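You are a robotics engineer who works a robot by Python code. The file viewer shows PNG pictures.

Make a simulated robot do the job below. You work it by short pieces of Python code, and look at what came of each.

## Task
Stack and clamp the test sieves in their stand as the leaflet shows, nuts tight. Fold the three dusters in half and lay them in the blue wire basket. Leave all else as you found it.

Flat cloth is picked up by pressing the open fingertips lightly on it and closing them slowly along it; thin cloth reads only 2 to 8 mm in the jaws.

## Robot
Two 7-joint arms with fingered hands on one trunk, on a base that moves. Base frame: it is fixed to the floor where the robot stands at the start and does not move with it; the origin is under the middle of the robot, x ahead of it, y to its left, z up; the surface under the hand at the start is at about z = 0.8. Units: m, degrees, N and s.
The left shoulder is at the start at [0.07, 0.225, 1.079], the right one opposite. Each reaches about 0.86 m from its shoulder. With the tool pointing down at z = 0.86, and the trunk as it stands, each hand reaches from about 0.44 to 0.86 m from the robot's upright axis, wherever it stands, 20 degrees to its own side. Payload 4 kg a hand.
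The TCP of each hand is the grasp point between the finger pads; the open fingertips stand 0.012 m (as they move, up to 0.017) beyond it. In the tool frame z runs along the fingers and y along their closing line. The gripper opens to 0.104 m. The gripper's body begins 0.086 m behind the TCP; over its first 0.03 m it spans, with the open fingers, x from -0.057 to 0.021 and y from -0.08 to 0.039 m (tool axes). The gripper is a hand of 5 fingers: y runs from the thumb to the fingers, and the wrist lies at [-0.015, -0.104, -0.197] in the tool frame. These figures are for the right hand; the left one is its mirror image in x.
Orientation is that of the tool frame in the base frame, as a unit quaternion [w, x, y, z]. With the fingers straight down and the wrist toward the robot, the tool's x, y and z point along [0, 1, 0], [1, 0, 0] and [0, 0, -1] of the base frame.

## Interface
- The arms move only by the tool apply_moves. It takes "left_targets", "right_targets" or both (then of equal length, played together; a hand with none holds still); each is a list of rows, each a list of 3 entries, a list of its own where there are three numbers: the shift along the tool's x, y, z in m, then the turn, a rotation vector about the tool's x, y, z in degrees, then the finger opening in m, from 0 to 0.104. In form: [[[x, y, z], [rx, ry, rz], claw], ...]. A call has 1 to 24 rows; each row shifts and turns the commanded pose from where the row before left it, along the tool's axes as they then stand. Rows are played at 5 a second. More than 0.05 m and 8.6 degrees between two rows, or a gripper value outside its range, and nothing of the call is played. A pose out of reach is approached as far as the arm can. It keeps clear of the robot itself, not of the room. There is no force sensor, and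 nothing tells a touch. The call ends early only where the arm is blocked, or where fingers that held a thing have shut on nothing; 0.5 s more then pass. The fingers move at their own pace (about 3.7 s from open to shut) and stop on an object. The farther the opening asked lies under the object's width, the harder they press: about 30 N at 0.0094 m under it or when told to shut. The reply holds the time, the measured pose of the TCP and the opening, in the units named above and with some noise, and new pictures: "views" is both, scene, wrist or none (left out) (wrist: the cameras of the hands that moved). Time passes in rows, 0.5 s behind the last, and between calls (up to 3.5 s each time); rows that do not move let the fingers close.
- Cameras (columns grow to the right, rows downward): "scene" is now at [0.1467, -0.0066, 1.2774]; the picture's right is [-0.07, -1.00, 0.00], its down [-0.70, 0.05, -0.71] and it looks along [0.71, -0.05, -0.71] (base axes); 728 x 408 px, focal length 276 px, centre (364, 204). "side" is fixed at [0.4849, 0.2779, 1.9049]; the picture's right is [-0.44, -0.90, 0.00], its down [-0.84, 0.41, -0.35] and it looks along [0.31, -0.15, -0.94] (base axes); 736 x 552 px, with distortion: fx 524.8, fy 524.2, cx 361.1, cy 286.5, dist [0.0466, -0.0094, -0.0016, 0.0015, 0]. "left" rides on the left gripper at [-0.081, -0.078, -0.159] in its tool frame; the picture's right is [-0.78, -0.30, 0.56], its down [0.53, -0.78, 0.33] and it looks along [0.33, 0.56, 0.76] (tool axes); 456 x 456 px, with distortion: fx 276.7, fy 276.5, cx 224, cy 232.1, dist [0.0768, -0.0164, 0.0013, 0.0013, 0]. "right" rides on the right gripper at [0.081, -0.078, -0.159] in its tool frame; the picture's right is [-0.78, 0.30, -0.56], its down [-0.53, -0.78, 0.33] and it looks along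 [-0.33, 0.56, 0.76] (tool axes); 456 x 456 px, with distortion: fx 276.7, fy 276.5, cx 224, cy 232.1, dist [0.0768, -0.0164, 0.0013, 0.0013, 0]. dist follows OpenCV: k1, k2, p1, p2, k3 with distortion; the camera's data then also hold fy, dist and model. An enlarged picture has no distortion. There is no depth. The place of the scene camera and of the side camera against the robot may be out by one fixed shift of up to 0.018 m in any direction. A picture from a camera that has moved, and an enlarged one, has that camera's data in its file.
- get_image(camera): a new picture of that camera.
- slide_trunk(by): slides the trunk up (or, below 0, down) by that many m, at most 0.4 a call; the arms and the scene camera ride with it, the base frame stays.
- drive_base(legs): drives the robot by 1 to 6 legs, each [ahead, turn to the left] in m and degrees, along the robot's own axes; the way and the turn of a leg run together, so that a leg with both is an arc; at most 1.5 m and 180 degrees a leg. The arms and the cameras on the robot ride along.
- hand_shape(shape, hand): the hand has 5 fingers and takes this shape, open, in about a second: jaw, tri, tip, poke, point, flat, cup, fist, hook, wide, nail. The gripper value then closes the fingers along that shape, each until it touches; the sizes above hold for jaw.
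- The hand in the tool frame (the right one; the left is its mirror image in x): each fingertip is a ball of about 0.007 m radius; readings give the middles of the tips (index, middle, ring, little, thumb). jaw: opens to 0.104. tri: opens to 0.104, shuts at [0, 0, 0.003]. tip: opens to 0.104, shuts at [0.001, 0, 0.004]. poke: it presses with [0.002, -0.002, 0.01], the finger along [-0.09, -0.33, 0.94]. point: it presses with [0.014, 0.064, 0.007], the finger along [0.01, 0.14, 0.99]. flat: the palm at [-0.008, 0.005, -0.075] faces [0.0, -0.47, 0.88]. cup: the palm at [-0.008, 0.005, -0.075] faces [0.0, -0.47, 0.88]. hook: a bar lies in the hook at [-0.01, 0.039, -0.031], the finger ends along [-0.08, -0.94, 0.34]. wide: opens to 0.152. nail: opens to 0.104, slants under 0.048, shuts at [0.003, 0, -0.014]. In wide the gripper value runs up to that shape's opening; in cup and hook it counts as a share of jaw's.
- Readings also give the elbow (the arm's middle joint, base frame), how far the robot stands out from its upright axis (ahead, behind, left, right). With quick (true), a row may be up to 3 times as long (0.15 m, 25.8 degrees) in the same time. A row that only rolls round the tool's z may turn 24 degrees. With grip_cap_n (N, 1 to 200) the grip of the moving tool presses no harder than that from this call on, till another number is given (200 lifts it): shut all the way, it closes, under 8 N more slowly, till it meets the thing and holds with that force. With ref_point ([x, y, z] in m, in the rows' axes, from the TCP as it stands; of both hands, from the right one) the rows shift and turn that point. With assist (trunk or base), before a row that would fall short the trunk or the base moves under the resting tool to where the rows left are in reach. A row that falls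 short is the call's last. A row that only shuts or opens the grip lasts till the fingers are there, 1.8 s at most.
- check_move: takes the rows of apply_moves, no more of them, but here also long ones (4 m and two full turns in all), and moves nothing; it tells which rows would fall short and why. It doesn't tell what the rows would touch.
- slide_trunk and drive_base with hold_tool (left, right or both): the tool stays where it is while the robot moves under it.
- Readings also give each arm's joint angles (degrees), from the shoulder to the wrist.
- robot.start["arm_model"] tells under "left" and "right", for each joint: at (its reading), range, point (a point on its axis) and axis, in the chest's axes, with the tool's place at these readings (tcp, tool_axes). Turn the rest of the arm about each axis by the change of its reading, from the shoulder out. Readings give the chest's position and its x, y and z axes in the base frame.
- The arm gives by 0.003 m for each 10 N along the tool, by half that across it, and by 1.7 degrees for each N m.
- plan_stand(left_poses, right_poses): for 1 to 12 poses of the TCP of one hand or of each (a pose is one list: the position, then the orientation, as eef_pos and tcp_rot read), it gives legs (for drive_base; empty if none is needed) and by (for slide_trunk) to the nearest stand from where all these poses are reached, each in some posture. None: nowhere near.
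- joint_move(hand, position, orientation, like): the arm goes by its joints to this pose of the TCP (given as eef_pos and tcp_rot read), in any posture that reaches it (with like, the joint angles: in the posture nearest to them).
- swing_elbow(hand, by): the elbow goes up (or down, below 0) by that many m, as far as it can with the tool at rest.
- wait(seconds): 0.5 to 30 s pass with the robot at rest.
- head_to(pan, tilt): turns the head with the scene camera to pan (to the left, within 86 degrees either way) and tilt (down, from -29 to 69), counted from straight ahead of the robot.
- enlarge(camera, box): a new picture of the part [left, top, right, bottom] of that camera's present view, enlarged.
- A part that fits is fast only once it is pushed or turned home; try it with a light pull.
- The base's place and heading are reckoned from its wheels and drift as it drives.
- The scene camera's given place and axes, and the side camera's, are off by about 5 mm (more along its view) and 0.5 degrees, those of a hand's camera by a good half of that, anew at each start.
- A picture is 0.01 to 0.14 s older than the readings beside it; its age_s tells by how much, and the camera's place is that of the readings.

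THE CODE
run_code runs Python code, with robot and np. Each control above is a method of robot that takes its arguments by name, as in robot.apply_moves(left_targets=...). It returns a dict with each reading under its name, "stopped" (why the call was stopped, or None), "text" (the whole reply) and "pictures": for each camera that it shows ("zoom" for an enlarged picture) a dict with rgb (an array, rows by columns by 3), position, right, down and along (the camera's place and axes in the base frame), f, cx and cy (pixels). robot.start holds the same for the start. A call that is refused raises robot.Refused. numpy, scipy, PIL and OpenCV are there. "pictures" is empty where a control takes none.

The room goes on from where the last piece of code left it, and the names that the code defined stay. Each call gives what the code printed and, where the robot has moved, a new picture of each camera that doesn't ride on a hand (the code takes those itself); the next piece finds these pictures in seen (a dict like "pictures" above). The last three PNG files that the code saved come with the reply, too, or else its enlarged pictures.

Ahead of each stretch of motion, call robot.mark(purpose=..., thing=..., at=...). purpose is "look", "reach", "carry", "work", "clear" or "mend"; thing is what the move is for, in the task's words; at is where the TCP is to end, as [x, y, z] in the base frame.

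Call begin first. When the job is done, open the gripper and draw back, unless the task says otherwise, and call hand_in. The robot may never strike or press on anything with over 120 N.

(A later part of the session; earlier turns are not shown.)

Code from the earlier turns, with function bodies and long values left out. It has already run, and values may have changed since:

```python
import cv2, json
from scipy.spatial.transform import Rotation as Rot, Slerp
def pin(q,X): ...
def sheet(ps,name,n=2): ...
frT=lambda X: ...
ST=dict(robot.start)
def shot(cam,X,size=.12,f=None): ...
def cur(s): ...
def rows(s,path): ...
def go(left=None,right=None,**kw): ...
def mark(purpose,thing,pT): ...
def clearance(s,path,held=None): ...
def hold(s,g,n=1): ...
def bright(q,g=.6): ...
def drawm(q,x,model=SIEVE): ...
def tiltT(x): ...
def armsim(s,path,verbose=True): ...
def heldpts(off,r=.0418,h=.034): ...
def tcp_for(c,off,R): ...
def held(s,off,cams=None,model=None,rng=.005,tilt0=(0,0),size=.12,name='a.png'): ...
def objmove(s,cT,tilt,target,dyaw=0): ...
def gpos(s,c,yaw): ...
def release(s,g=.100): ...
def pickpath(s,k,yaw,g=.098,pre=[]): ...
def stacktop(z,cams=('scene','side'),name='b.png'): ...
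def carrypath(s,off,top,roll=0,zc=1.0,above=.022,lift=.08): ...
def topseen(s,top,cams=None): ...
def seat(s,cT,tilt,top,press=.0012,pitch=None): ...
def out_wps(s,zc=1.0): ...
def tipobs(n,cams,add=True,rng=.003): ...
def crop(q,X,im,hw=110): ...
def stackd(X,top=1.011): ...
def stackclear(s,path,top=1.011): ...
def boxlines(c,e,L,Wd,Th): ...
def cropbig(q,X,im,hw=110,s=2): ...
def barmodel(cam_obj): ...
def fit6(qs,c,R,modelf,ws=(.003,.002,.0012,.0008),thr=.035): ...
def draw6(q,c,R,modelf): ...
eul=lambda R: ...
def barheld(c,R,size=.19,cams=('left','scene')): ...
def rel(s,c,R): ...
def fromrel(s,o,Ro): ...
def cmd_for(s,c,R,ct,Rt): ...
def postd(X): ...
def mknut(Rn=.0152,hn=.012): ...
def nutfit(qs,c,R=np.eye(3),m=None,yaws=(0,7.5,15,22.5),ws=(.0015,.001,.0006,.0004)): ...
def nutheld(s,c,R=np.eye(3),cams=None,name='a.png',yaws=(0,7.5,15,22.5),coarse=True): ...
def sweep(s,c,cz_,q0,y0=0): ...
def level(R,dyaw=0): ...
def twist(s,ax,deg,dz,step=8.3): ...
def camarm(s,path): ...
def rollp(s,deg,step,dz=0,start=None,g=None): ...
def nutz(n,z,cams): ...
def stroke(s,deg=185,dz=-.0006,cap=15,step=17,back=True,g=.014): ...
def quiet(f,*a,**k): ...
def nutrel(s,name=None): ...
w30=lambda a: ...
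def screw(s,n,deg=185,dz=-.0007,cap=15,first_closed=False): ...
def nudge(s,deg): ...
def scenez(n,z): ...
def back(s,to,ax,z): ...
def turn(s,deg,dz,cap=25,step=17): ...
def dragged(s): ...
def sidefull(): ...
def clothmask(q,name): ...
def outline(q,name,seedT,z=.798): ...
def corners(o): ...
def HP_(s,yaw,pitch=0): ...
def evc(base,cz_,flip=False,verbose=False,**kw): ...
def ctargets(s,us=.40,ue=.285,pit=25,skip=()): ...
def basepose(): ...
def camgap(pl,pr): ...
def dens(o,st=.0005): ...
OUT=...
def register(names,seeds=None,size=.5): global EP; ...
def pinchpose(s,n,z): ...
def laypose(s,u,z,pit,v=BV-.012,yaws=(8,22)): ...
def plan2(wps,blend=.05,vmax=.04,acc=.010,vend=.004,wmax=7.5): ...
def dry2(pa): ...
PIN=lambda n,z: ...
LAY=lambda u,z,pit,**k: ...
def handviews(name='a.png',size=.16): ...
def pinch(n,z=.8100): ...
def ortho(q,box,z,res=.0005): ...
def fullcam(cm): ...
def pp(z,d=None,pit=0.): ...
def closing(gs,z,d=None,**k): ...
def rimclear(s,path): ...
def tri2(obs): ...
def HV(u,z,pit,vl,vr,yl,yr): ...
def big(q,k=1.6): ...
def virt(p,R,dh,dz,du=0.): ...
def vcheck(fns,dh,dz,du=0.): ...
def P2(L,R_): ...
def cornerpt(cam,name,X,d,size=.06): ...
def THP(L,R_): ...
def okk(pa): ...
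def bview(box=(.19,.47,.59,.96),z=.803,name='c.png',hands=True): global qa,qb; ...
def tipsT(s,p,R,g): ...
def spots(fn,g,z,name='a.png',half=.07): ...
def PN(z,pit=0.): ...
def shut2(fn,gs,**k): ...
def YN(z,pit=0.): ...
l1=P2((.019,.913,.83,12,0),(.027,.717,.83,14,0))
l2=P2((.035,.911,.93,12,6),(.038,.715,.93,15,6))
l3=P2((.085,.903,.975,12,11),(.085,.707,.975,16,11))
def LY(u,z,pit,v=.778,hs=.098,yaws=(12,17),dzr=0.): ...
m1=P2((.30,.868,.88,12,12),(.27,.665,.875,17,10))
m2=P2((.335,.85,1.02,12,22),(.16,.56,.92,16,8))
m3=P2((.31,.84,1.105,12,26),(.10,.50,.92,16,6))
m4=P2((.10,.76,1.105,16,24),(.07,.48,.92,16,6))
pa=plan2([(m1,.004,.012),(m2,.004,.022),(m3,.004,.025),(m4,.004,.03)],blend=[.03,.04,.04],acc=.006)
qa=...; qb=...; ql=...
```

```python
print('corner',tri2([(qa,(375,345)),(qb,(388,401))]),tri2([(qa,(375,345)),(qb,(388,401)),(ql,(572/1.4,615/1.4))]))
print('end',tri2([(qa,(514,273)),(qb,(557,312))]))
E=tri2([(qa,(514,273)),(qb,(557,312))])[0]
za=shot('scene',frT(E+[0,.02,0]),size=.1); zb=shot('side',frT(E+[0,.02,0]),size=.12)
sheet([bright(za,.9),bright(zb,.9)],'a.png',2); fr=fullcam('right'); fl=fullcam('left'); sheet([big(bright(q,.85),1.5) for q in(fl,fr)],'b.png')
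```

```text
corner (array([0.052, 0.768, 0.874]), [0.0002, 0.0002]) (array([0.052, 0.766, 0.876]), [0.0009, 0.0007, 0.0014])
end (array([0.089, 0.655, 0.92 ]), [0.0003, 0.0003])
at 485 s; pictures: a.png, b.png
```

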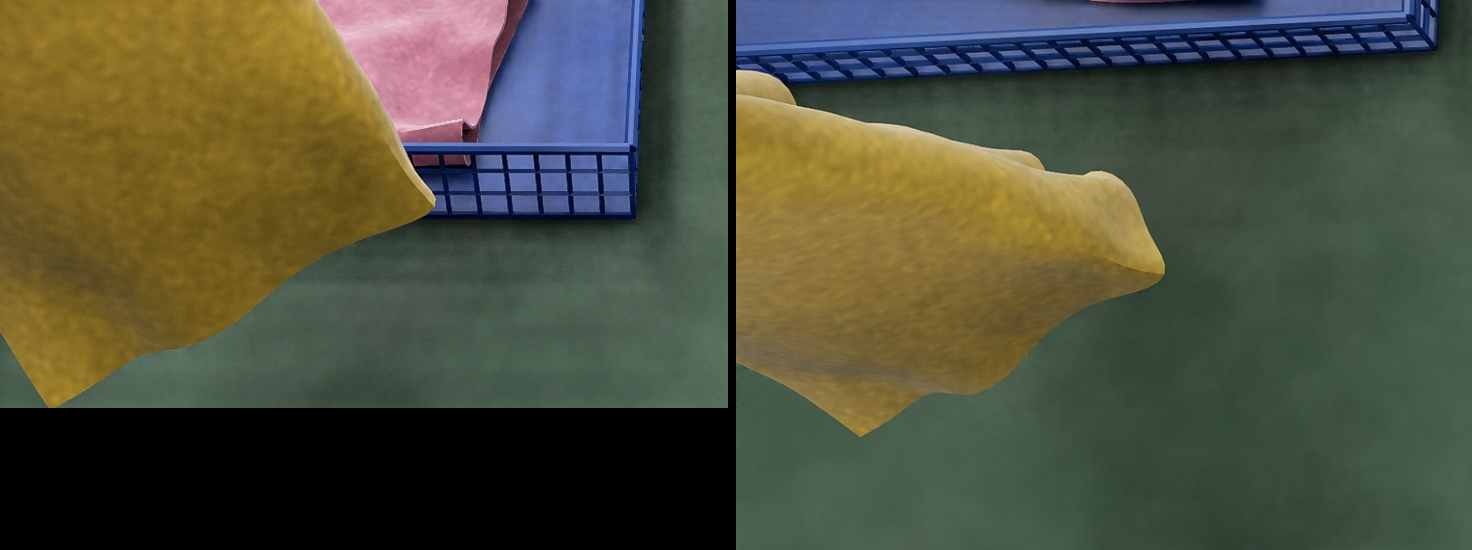

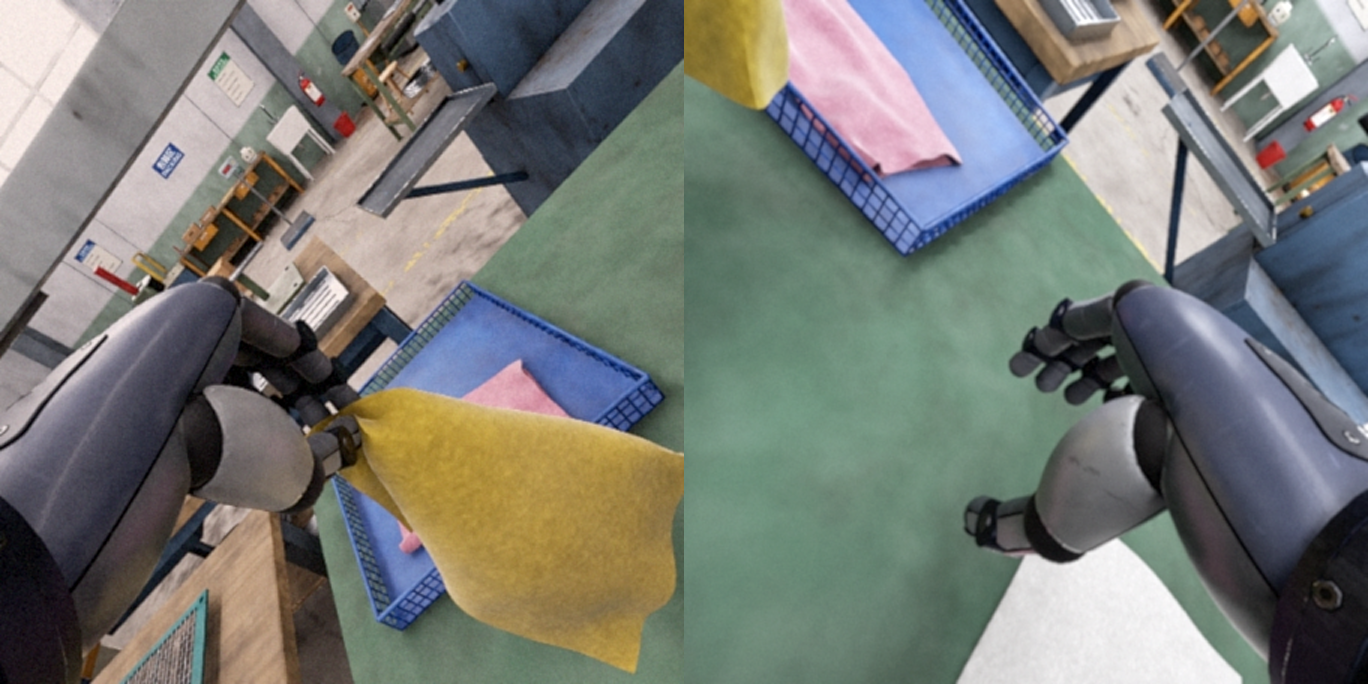

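```python
dc=np.array([.03,.55,.835]); dc/=np.linalg.norm(dc)
aa=np.array([.30,.76,-.58]); aa/=np.linalg.norm(aa); xx=dc-aa*(dc@aa); xx/=np.linalg.norm(xx); RG=np.c_[xx,np.cross(aa,xx),aa]; print(RG.round(2))
PG=E+.022*dc+.009*aa; print(PG)
L0=cur('left')
def RO(p,R): return lambda s:(L0[0],L0[1]) if s=='left' else (np.array(p),R)
pa=plan2([(RO(PG-.04*aa,RG),.05,.025)],acc=.007); pa['left']=hold('left',.004,len(pa['right']))
pb=plan2([(RO(PG-.04*aa,RG),.05,.025),(RO(PG,RG),.05,.01)],acc=.007); pb['left']=hold('left',.004,len(pb['right']))
armsim('right',pb['right'])
if okk(pb):
    mark('mend','yellow duster',PG); go(right=pa['right'])
    X=frT(E+.015*dc); za=shot('scene',X,size=.12); zb=shot('side',X,size=.16); zr_=shot('right',X,size=.14)
    def drawtips(q,p,R,g):
        im=np.ascontiguousarray(np.asarray(bright(q,.9)['rgb']).astype(np.uint8))
        for t in tipsT('right',p,R,g)[[0,1,3]]:
            uv=pin(q,frT(t)[None])[0]; rr=.007*q['f']/((frT(t)-q['position'])@q['along']); cv2.circle(im,(int(uv[0]),int(uv[1])),int(rr),(0,255,0),1)
        return {'rgb':im}
    sheet([drawtips(q,PG,RG,.05) for q in(za,zb,zr_) if q is not None],'a.png',2)
```

```text
[[ 0.05  0.95  0.3 ]
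 [ 0.59 -0.27  0.76]
 [ 0.8   0.14 -0.58]]
[0.0924 0.6739 0.9332]
forearm clear mm 31.0 row 6 joint margin 0.0 err 0.0122 lowest elbow 0.98 end q [  77.   30.  -86.  129. -164.   77.  -41.] elbow [-0.02   0.237  0.997]
20 rows, gap 0.101 ok
right at [0.0788 0.6436 0.9564] [-15.9  -7.9  54.3] off mm [-1.6 -0.   0.1] w 0.0506 elbow [-0.034  0.211  0.985] q [73.8, 34.4, -77.6, 135.1, -161.9, 79.9, -46.6] chest 1.0592
at 489 s; pictures: scene, side, a.png
```

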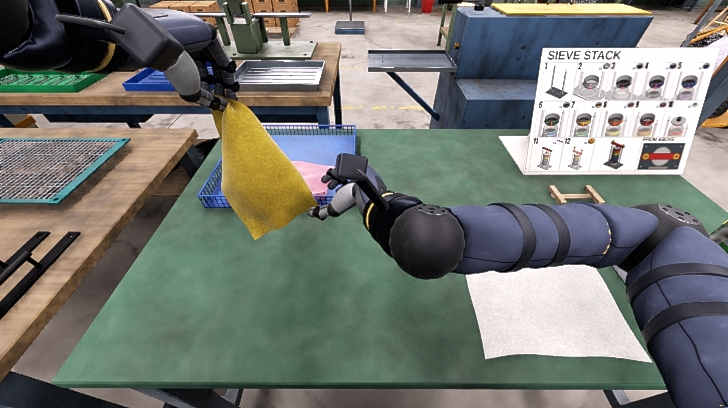

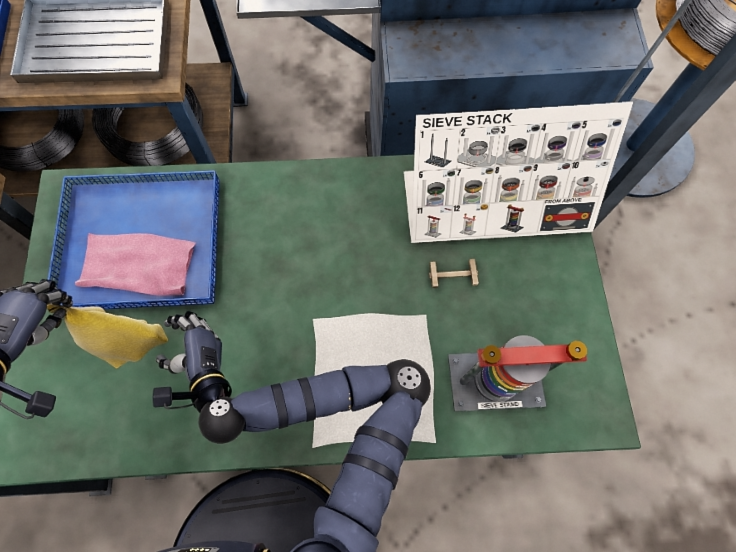

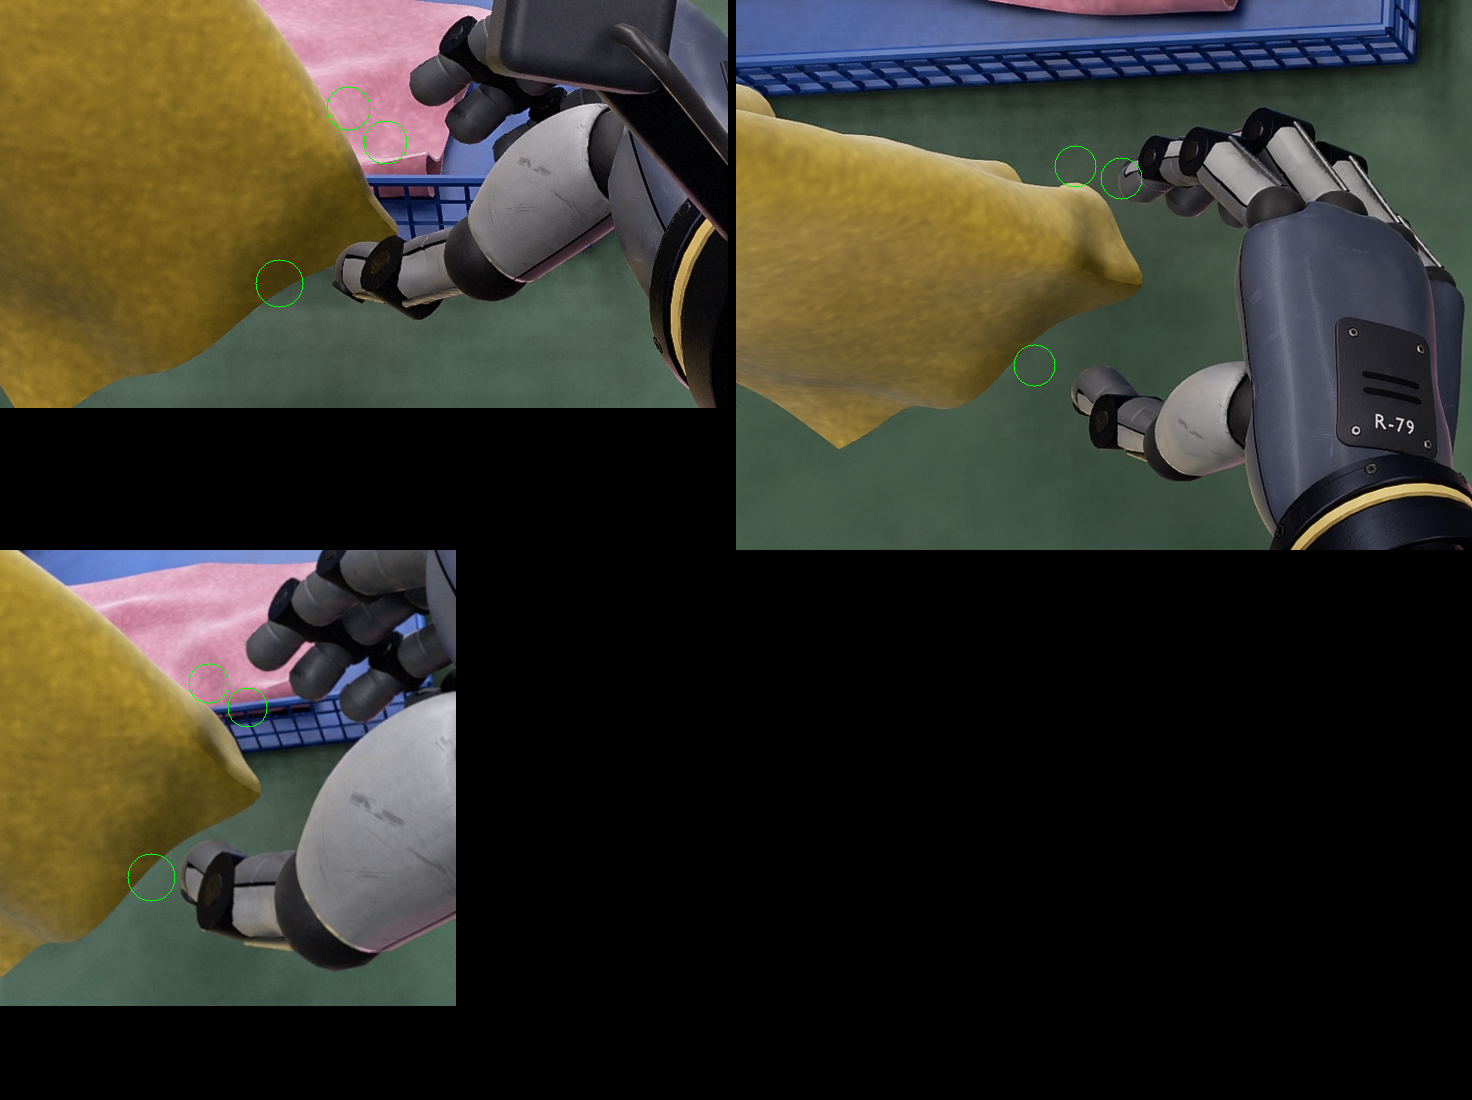

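```python
PG2=PG+.003*aa+.004*RG[:,1]+.003*RG[:,0]
pa=plan2([(RO(PG2,RG),.05,.01)],acc=.005,vend=.003); pr=pa['right']+[(PG2,RG,g) for g in(.044,.038,.032,.026,.02,.014,.009,.002,.002)]
r=robot.check_move(right_targets=rows('right',pr)); print(r['text'][:200])
if 'every row is in reach' in r['text']:
    go(right=pr,grip_cap_n=10); print(ST['right_fingertips'])
    X=frT(PG2); za=shot('scene',frT(PG2+[0,.04,0]),size=.2); zb=shot('side',frT(PG2+[0,.04,0]),size=.2); zr_=shot('right',X,size=.12)
    sheet([bright(q,.9) for q in(za,zb,zr_) if q is not None],'a.png',2)
```

```text
every row is in reach
right fingertips at the last pose, as now bent (base frame): [[0.903, 0.478, 0.941], [0.898, 0.469, 0.928], [0.891, 0.458, 0.916], [0.88, 0.442, 0.913], [0.851, 0.516, 0.928]]
right at [0.0961 0.6775 0.934 ] [-15.9  -7.9  54.3] off mm [-1.2  0.6 -0.4] w 0.0126 elbow [-0.011  0.242  1.051] q [88.9, 28.8, -96.7, 128.0, -163.5, 74.0, -30.6] chest 1.059
[[0.0064, 0.0103, 0.0033], [-0.0113, 0.0113, 0.002], [-0.0274, 0.0101, -0.0002], [-0.0429, 0.0112, -0.0123], [0.0015, -0.0037, -0.0006]]
at 495 s; pictures: scene, side, a.png
```

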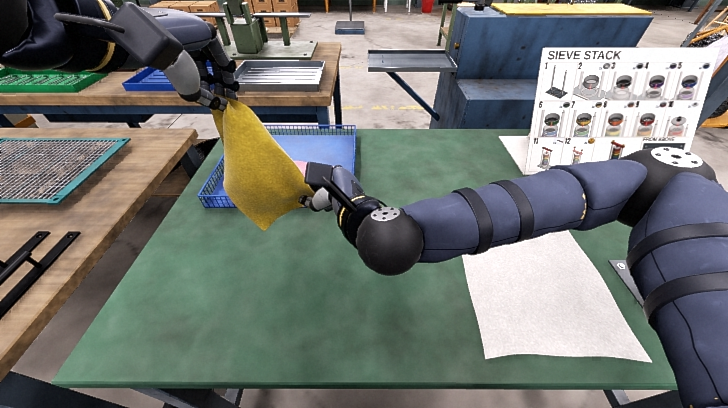

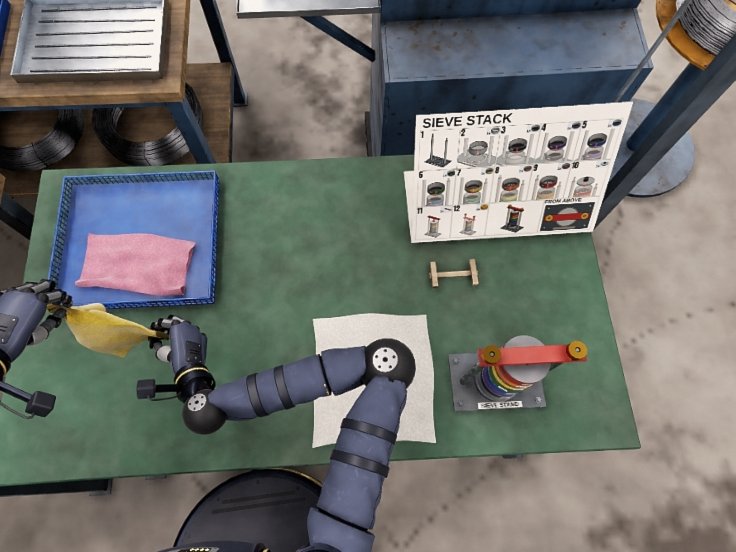

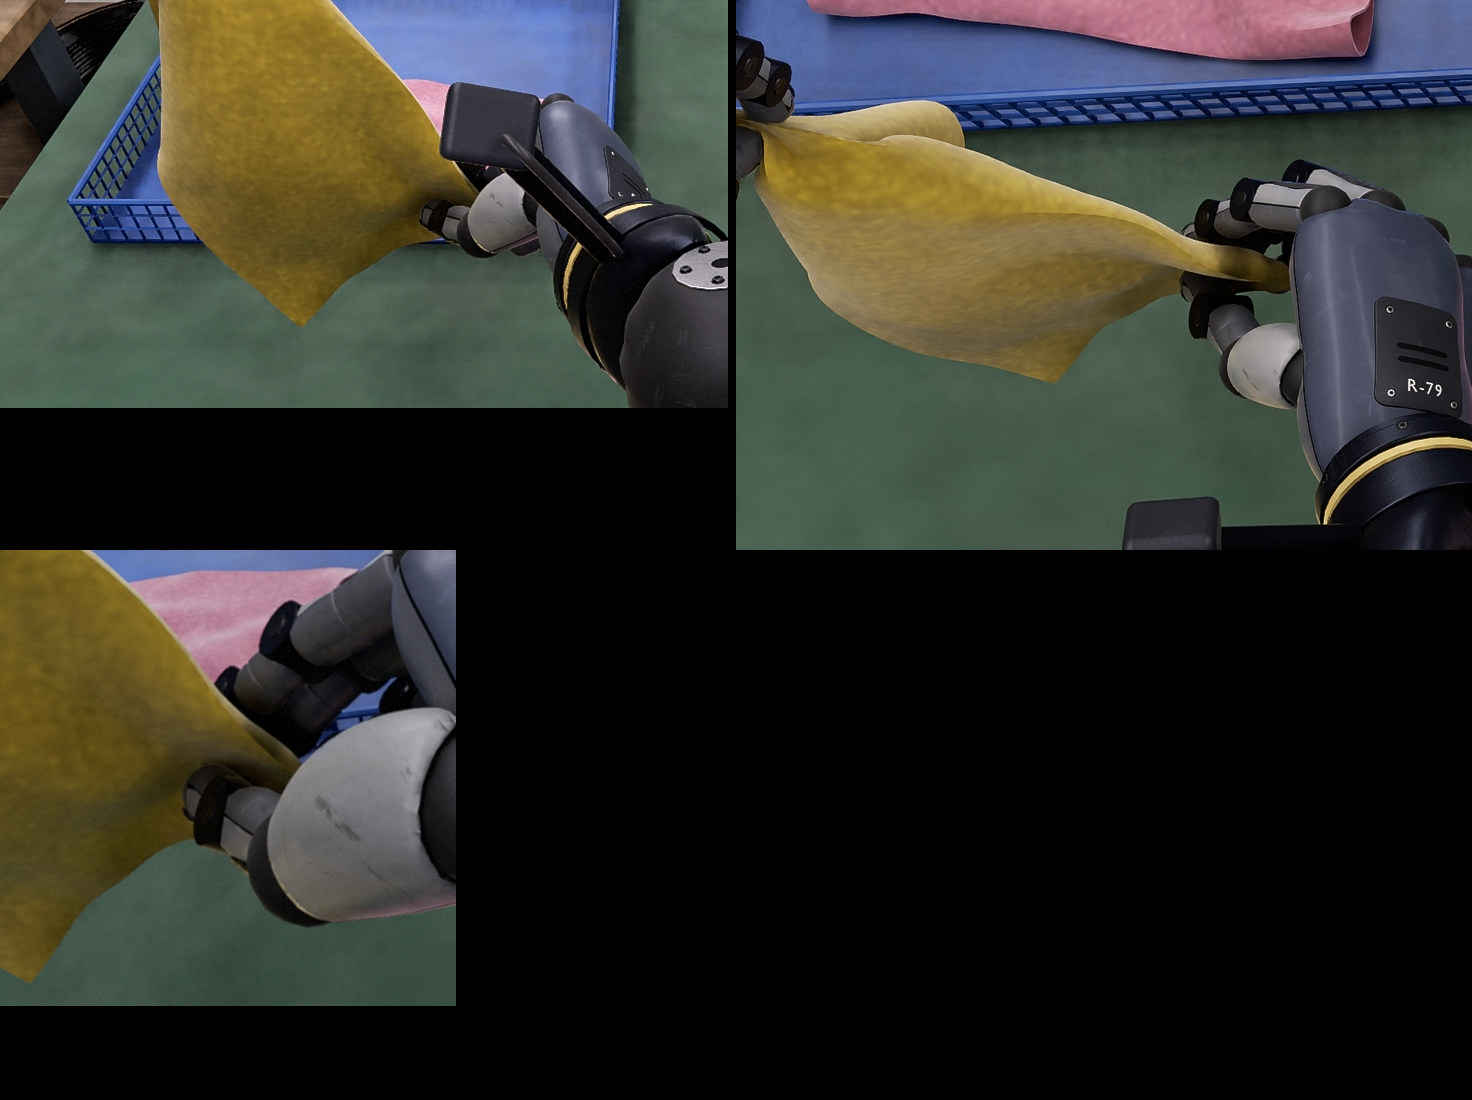

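```python
pL,RL=cur('left'); pR,RR_=cur('right'); mid0=(pL+pR)/2; ang0=np.degrees(np.arctan2(pL[2]-pR[2],pL[1]-pR[1])); print(mid0,ang0,np.linalg.norm(pL-pR))
slR=Slerp([0,1],Rot.from_matrix(np.array([RR_,HP_('right',16,16)]))); slL=Slerp([0,1],Rot.from_matrix(np.array([RL,HP_('left',14,16)])))
def SW(t):
    m=mid0*(1-t)+np.array([.15,.77,.995])*t; a=np.radians(ang0*(1-t)); d=(.189+.005*t)/2*np.array([0,np.cos(a),np.sin(a)])
    return lambda s:(m+d,slL(t).as_matrix()) if s=='left' else (m-d,slR(t).as_matrix())
def grips(pa,gl,gr):
    return {'left':[(p,R,gl) for p,R,g in pa['left']],'right':[(p,R,gr) for p,R,g in pa['right']]}
pa=grips(plan2([(SW(t),.004,.022) for t in(.2,.4,.6,.8,1)],blend=.01,vmax=.022,acc=.004,wmax=5.5),.004,.002)
if okk(pa):
    go(**pa)
    X=frT(np.array([.15,.77,.935])); qa=shot('scene',X,size=.2); qb=shot('side',X,size=.3)
    sheet([bright(qa,.85),bright(qb,.85)],'a.png',2); sheet([big(bright(robot.get_image(camera=s)['pictures'][s],.85),1.4) for s in('left','right')],'b.png')
```

```text
[0.0986 0.7185 1.0197] 64.03230459726635 0.18978337666172254
15 rows, gap 0.018 ok
left at [0.1492 0.8672 0.994 ] [-14.8 -15.5   4.1] off mm [-0.8  0.2 -1. ] w 0.011 elbow [-0.232  1.111  1.135] q [120.9, 64.8, -108.8, 115.3, 70.8, -51.6, 40.9] chest 1.0597
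right at [0.1481 0.6739 0.9946] [ 16.6 -15.5  -4.3] off mm [-1.9  0.9 -0.4] w 0.0056 elbow [-0.025  0.324  1.207] q [117.7, 13.6, -102.4, 103.5, -118.8, 72.6, -94.8] chest 1.0597
at 499 s; pictures: scene, side, a.png, b.png
```

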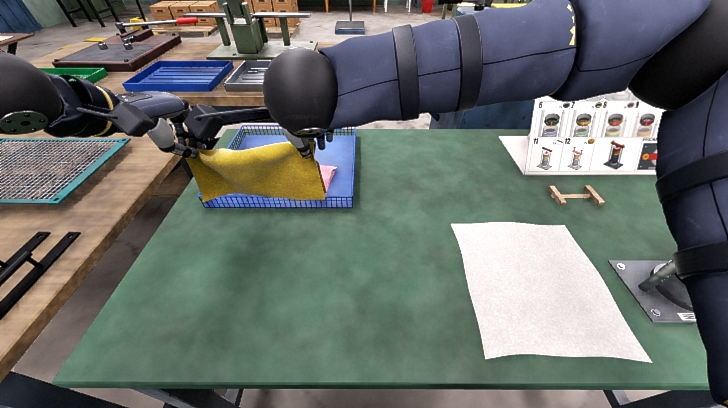

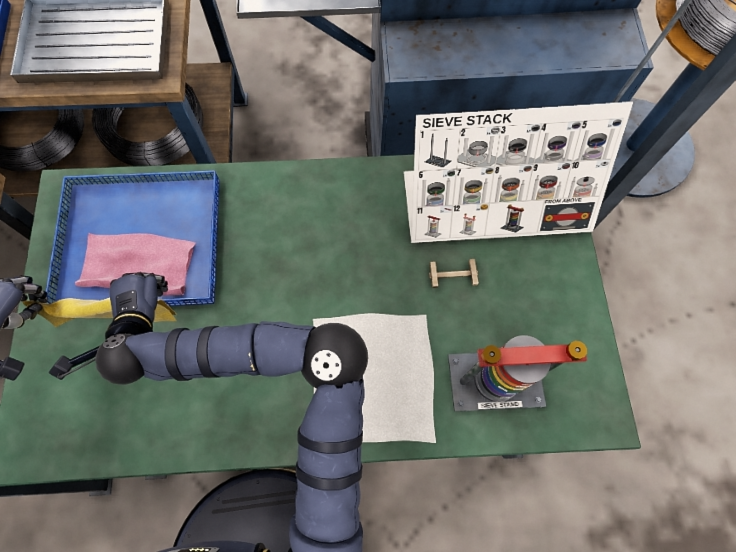

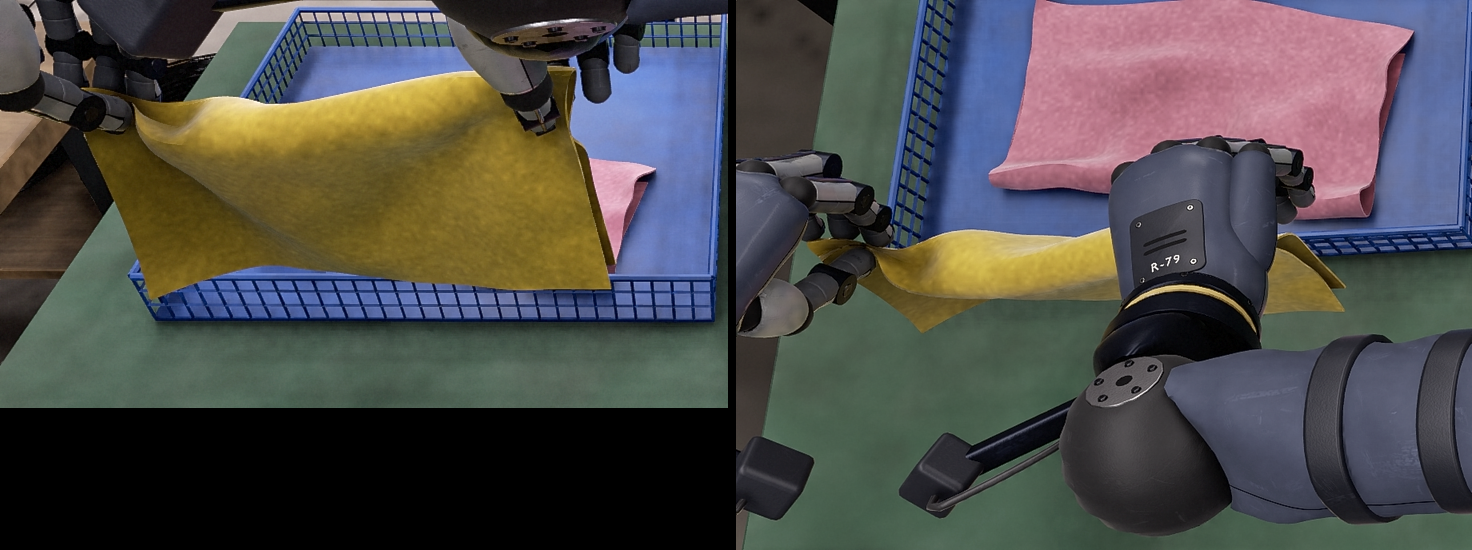

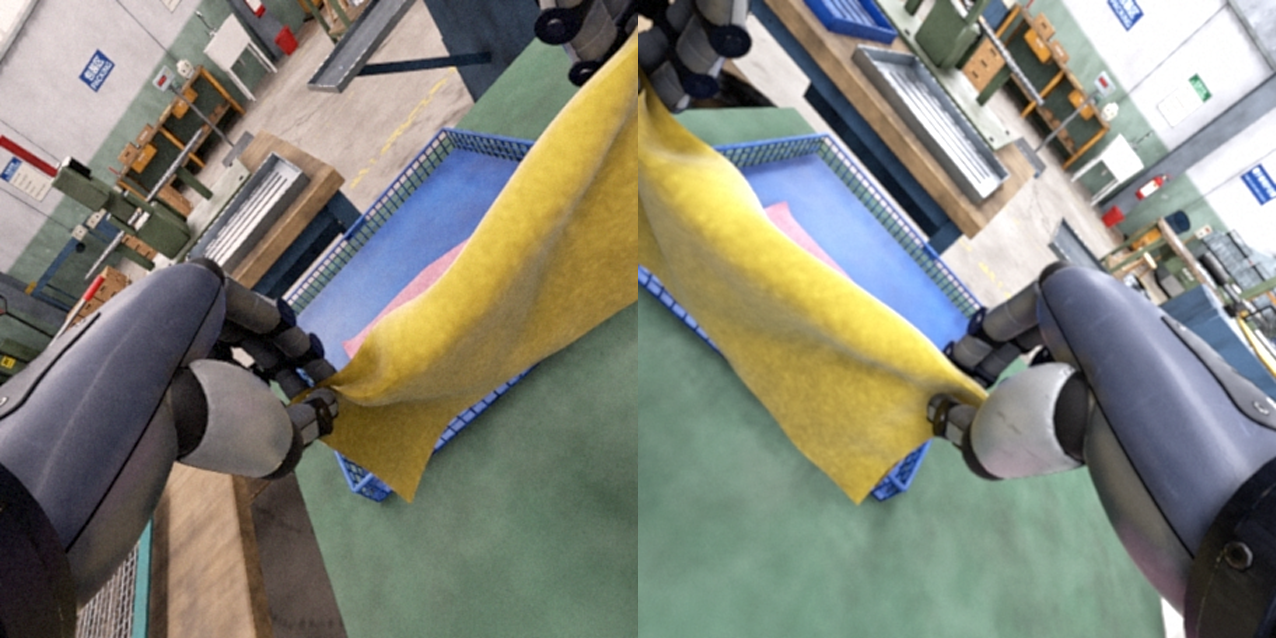

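```python
def LY(u,z,pit,v=.772,hs=.098,yaws=(13,17),dzr=0.):
    return lambda s:(np.array([u,v+(hs if s=='left' else -hs),z+(dzr if s=='right' else 0)]),HP_(s,yaws[0 if s=='left' else 1],pit))
pa=grips(plan2([(LY(.29,.985,23),.004,.025),(LY(.418,.968,29),.004,.022),(LY(.425,.935,29),.004,.012)],blend=[.06,.022],acc=.005),.004,.002)
if okk(pa):
    mark('carry','yellow duster',[.288,.87,.83]); go(**pa); bview((.22,.50,.59,.96),.86)
```

```text
17 rows, gap 0.018 ok
left at [0.4241 0.8696 0.9343] [-14.6 -28.3   7.2] off mm [-0.9 -0.4 -0.7] w 0.011 elbow [-0.061  0.971  1.085] q [95.7, 28.2, -104.5, 49.0, 81.8, -20.1, 14.8] chest 1.0599
right at [0.4236 0.6744 0.934 ] [ 19.3 -27.6  -9.4] off mm [-1.4  0.4 -1. ] w 0.0054 elbow [0.003 0.434 1.075] q [93.3, -5.0, -100.5, 34.5, -131.2, 37.4, -129.0] chest 1.0599
at 503 s; pictures: scene, side, c.png, b.png
```

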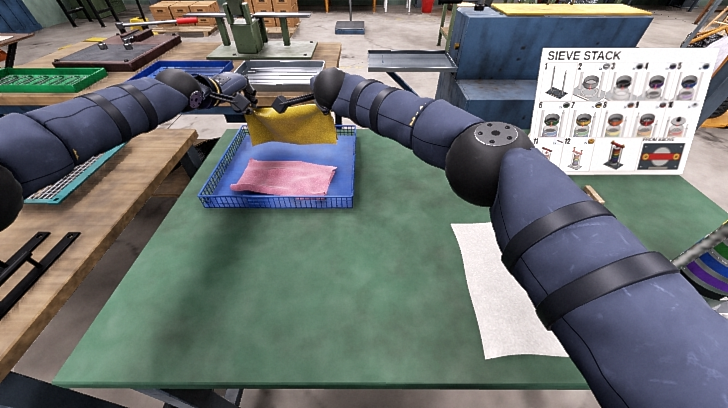

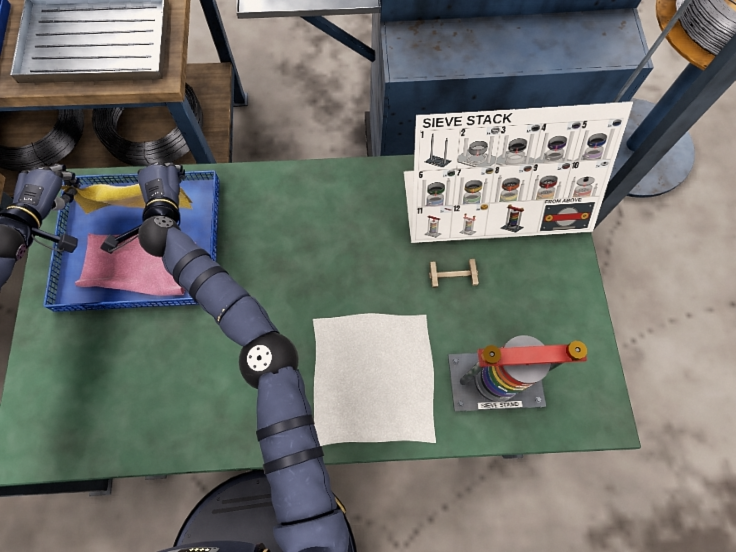

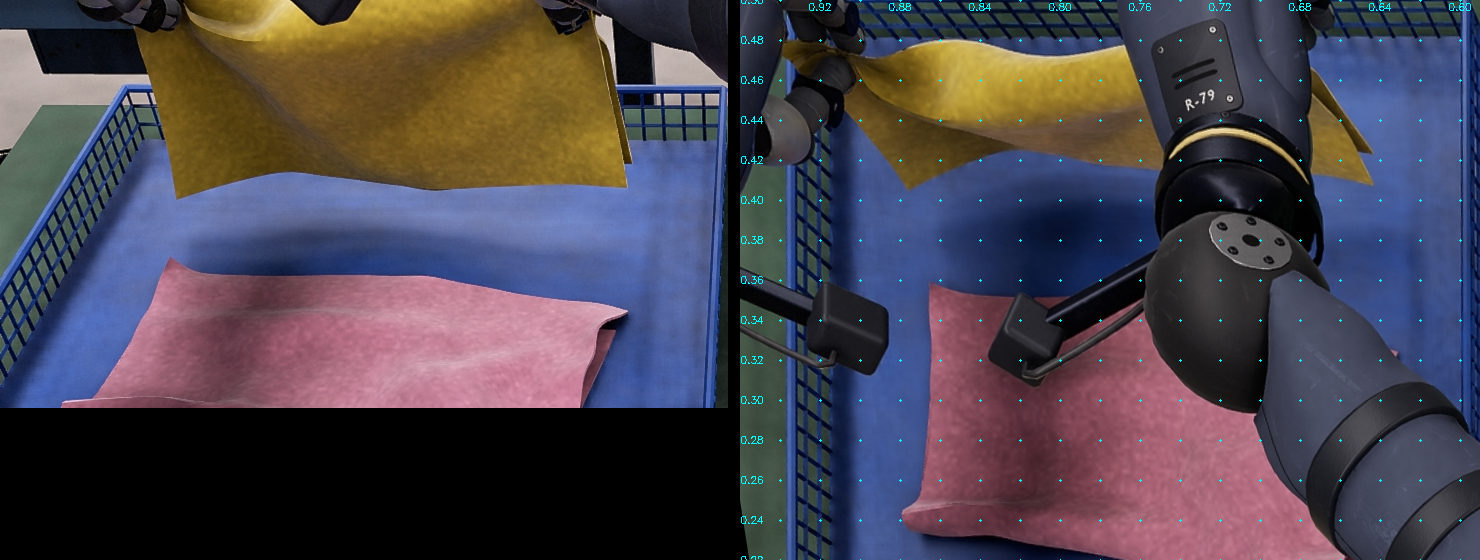

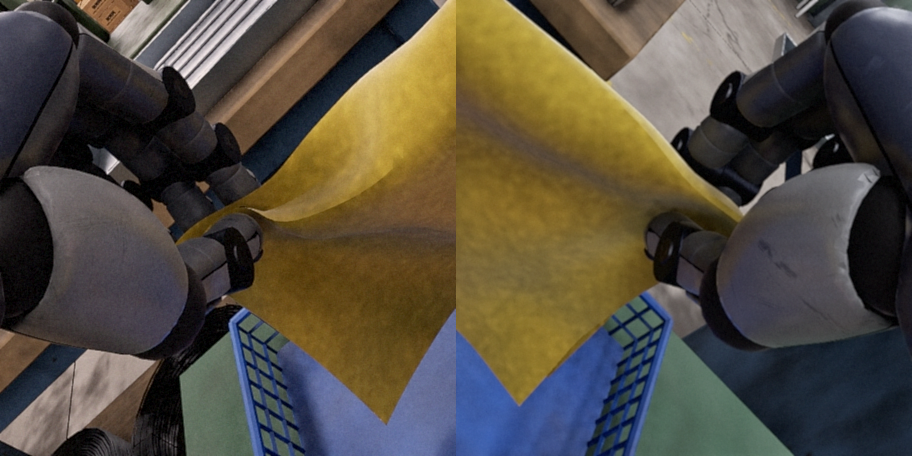

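```python
pb=grips(plan2([(LY(.417,.921,28),.004,.009),(LY(.365,.893,24),.004,.012),(LY(.315,.859,17),.004,.012),(LY(.287,.831,13),.004,.01)],blend=[.008,.03,.03],acc=.005),.004,.002)
if okk(pb): go(**pb); bview()
```

```text
17 rows, gap 0.02 ok
left at [0.2861 0.8701 0.8301] [-13.2 -12.5   3. ] off mm [-0.9  0.1 -0.9] w 0.011 elbow [-0.119  1.048  1.083] q [97.1, 44.8, -111.8, 82.4, 64.2, -30.8, 39.9] chest 1.0599
right at [0.2853 0.6745 0.8301] [ 17.  -12.4  -3.5] off mm [-1.7  0.5 -0.9] w 0.0054 elbow [0.012 0.355 1.058] q [90.3, 8.6, -101.5, 72.3, -134.2, 55.8, -110.8] chest 1.0599
at 507 s; pictures: scene, side, c.png, b.png
```

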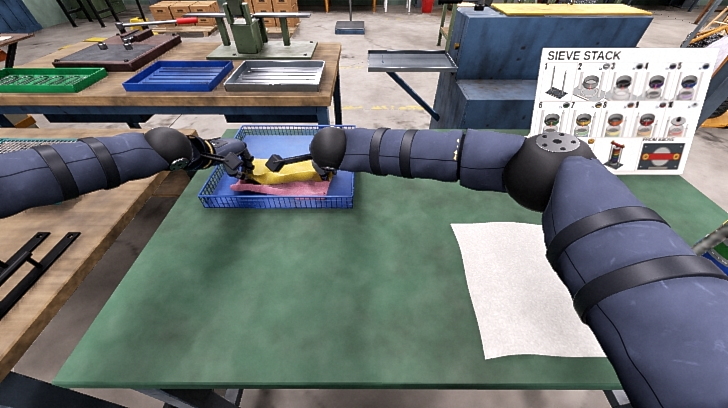

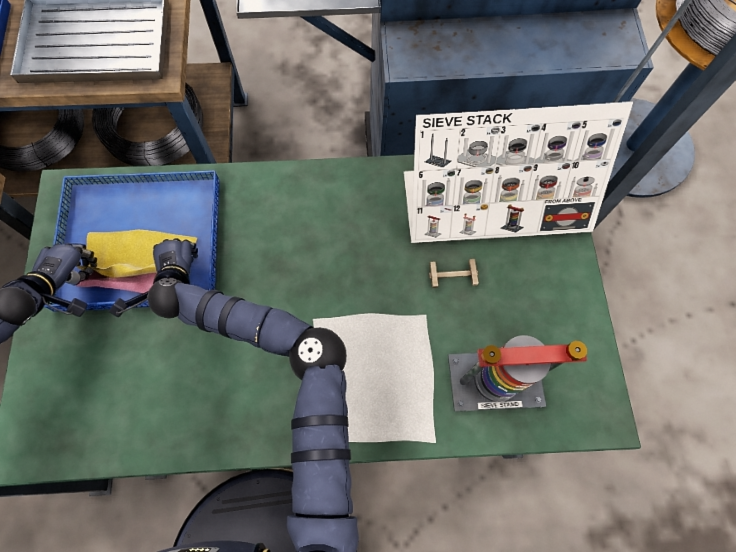

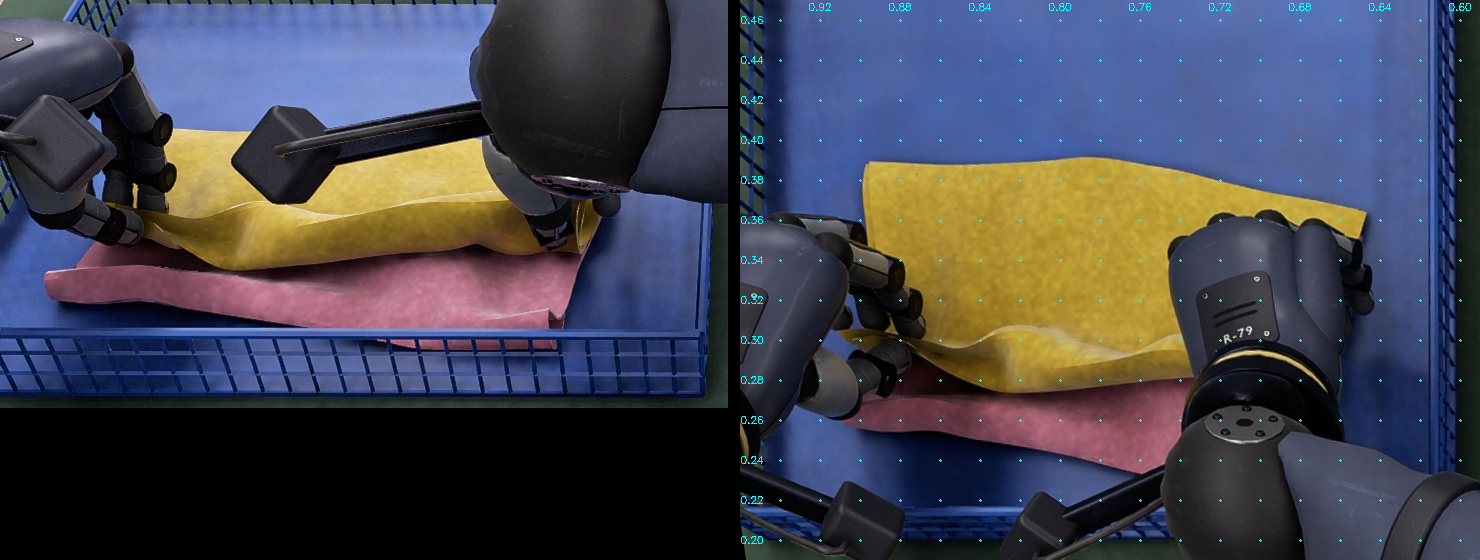

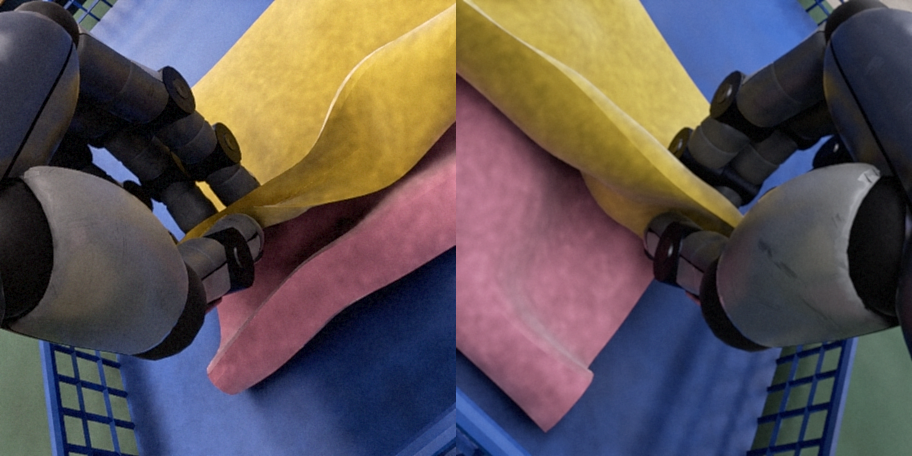

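```python
mark('clear','yellow duster',[.17,.80,.90])
go(**{s:[(*LY(.286,.831,13)(s),.016),(*LY(.283,.833,13)(s),.028)] for s in('left','right')})
pa=plan2([(LY(.255,.846,11),.032,.008),(LY(.225,.885,8),.04,.014),(P2((.15,.78,.905,18,5),(.15,.575,.905,12,5)),.05,.025)],blend=[.012,.025],acc=.005)
print([rimclear(s,pa[s]) for s in pa])
if okk(pa): go(**pa); bview()
```

```text
left at [0.2824 0.8695 0.8328] [-13.3 -12.7   3.1] off mm [-0.6 -0.5 -0.2] w 0.0268 elbow [-0.122  1.05   1.084] q [97.4, 45.4, -111.6, 83.6, 63.5, -31.3, 40.6] chest 1.0599
right at [0.2814 0.6749 0.8319] [ 17.1 -12.4  -3.5] off mm [-1.6  0.9 -1.1] w 0.0272 elbow [0.012 0.354 1.059] q [90.5, 8.8, -101.5, 73.4, -134.4, 56.4, -110.3] chest 1.0599
[(np.float64(0.0), 3), (np.float64(0.0), 1)]
15 rows, gap 0.02 ok
left at [0.149  0.7798 0.9048] [-18.   -4.5   1.5] off mm [-1.  -0.2 -0.2] w 0.0479 elbow [-0.154  1.067  1.134] q [110.9, 50.2, -109.9, 112.4, 69.1, -51.8, 49.9] chest 1.0599
right at [0.1475 0.5756 0.9046] [12.3 -4.9 -0.9] off mm [-2.5  0.6 -0.4] w 0.0479 elbow [-0.02   0.232  1.114] q [101.0, 30.5, -96.7, 111.5, -122.9, 75.4, -101.3] chest 1.0599
at 512 s; pictures: scene, side, c.png, b.png
```

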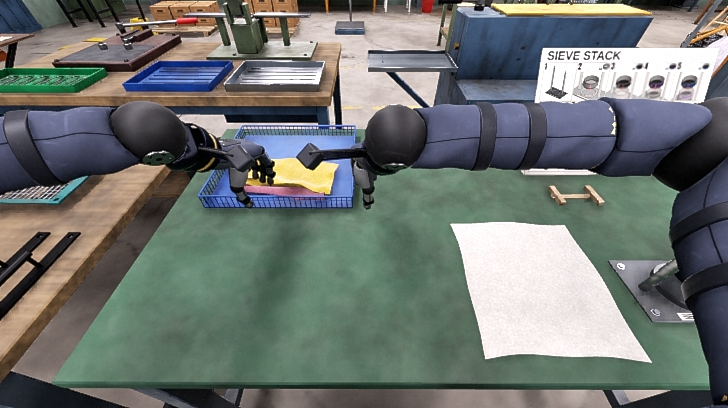

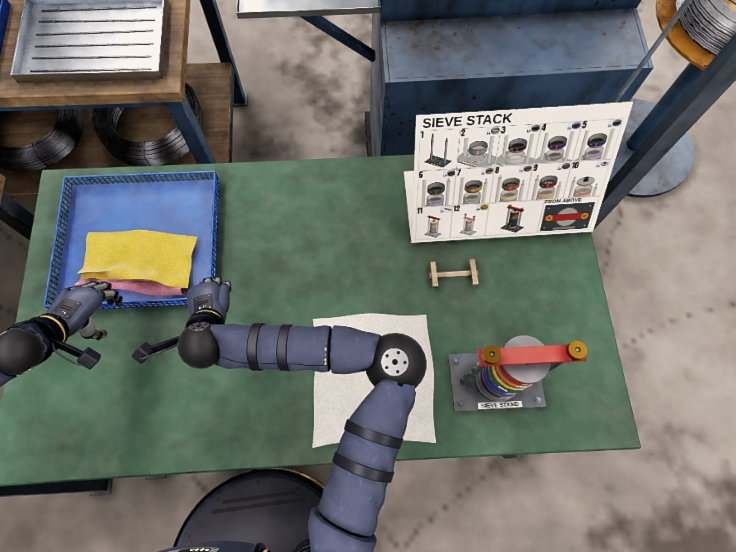

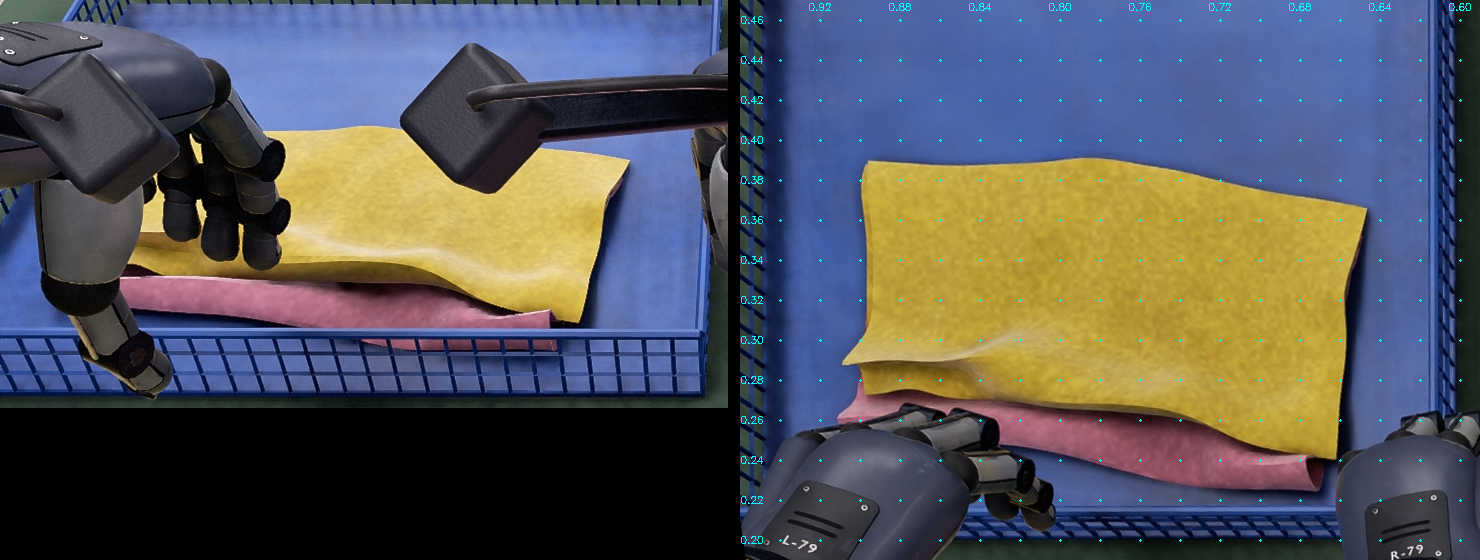

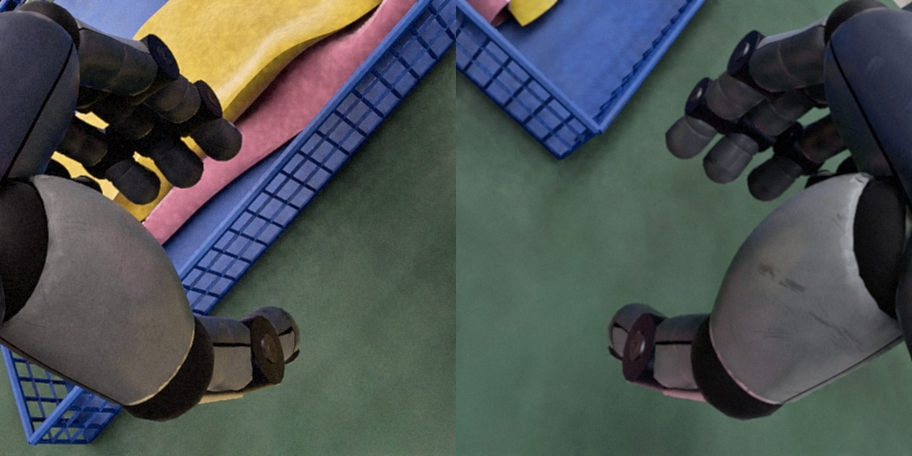

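```python
qb=shot('side',frT([.32,.77,.81]),size=.34); o=outline(qb,'yellow',[.33,.77,.81],z=.81); print('yellow area',cv2.contourArea(o.astype(np.float32)), 'flat',cv2.contourArea(OUT['yellow'].astype(np.float32)))
W=OUT['white']
for v in(.357,.16):
    k=abs(W[:,1]-v)<.004; print(v,W[k,0].min().round(4),W[k,0].max().round(4),((W[k,0].min()+W[k,0].max())/2).round(4))
k=abs(W[:,0]-.02)<.004; print(W[k,1].min(),W[k,1].max())
for yl,yr in[(20,5),(18,8),(15,11)]:
    for u in(.022,.048):
        f=P2((u,.358,.809,yl,0),(u,.162,.809,yr,0)); print(yl,yr,u,round(camgap([(*f('left'),0)],[(*f('right'),0)]),3),end=' '); clearance('right',[(*f('right'),.06)])
w0=P2((.06,.55,.90,19,3),(.05,.35,.90,10,3)); w1=P2((.024,.362,.865,18,1),(.022,.166,.865,8,1)); w2=P2((.024,.358,.826,18,0),(.021,.162,.826,8,0))
pa=plan2([(w0,.06,.035),(w1,.06,.03),(w2,.06,.012)],blend=[.08,.03],acc=.007,vend=.003); okk(pa); armsim('right',pa['right']); clearance('right',pa['right']); armsim('left',pa['left'])
za=shot('side',frT([.33,.89,.81]),size=.1); zb=shot('side',frT([.31,.66,.81]),size=.12); sheet([za,zb],'a.png')
```

```text
yellow area 0.028019904063714574 flat 0.06603651511044256
0.357 -0.1117 0.1548 0.0216
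0.16 -0.1154 0.1515 0.018
0.1306364876182035 0.38395300638787333
20 5 0.022 0.014 clear hand/wrist/load mm [  99.   34. 9000.] at rows [0 0 0]
20 5 0.048 0.014 clear hand/wrist/load mm [  99.   16. 9000.] at rows [0 0 0]
18 8 0.022 0.014 clear hand/wrist/load mm [  99.   30. 9000.] at rows [0 0 0]
18 8 0.048 0.014 clear hand/wrist/load mm [  98.   12. 9000.] at rows [0 0 0]
15 11 0.022 0.013 clear hand/wrist/load mm [  98.   26. 9000.] at rows [0 0 0]
15 11 0.048 0.013 clear hand/wrist/load mm [  98.    7. 9000.] at rows [0 0 0]
20 rows, gap 0.014 ok
forearm clear mm 32.0 row 18 joint margin 6.0 err 0.0 lowest elbow 1.038 end q [ 101.  108. -106.  125. -106.   52. -163.] elbow [-0.376  0.038  1.04 ]
clear hand/wrist/load mm [  50.   25. 9000.] at rows [15 16  0]
forearm clear mm 271.0 row 19 joint margin 3.0 err 0.0 lowest elbow 1.11 end q [ 100.  -20. -104.   86.   63.  -71.   94.] elbow [-0.042  0.701  1.11 ]
at 512 s; pictures: scene, side, a.png
```

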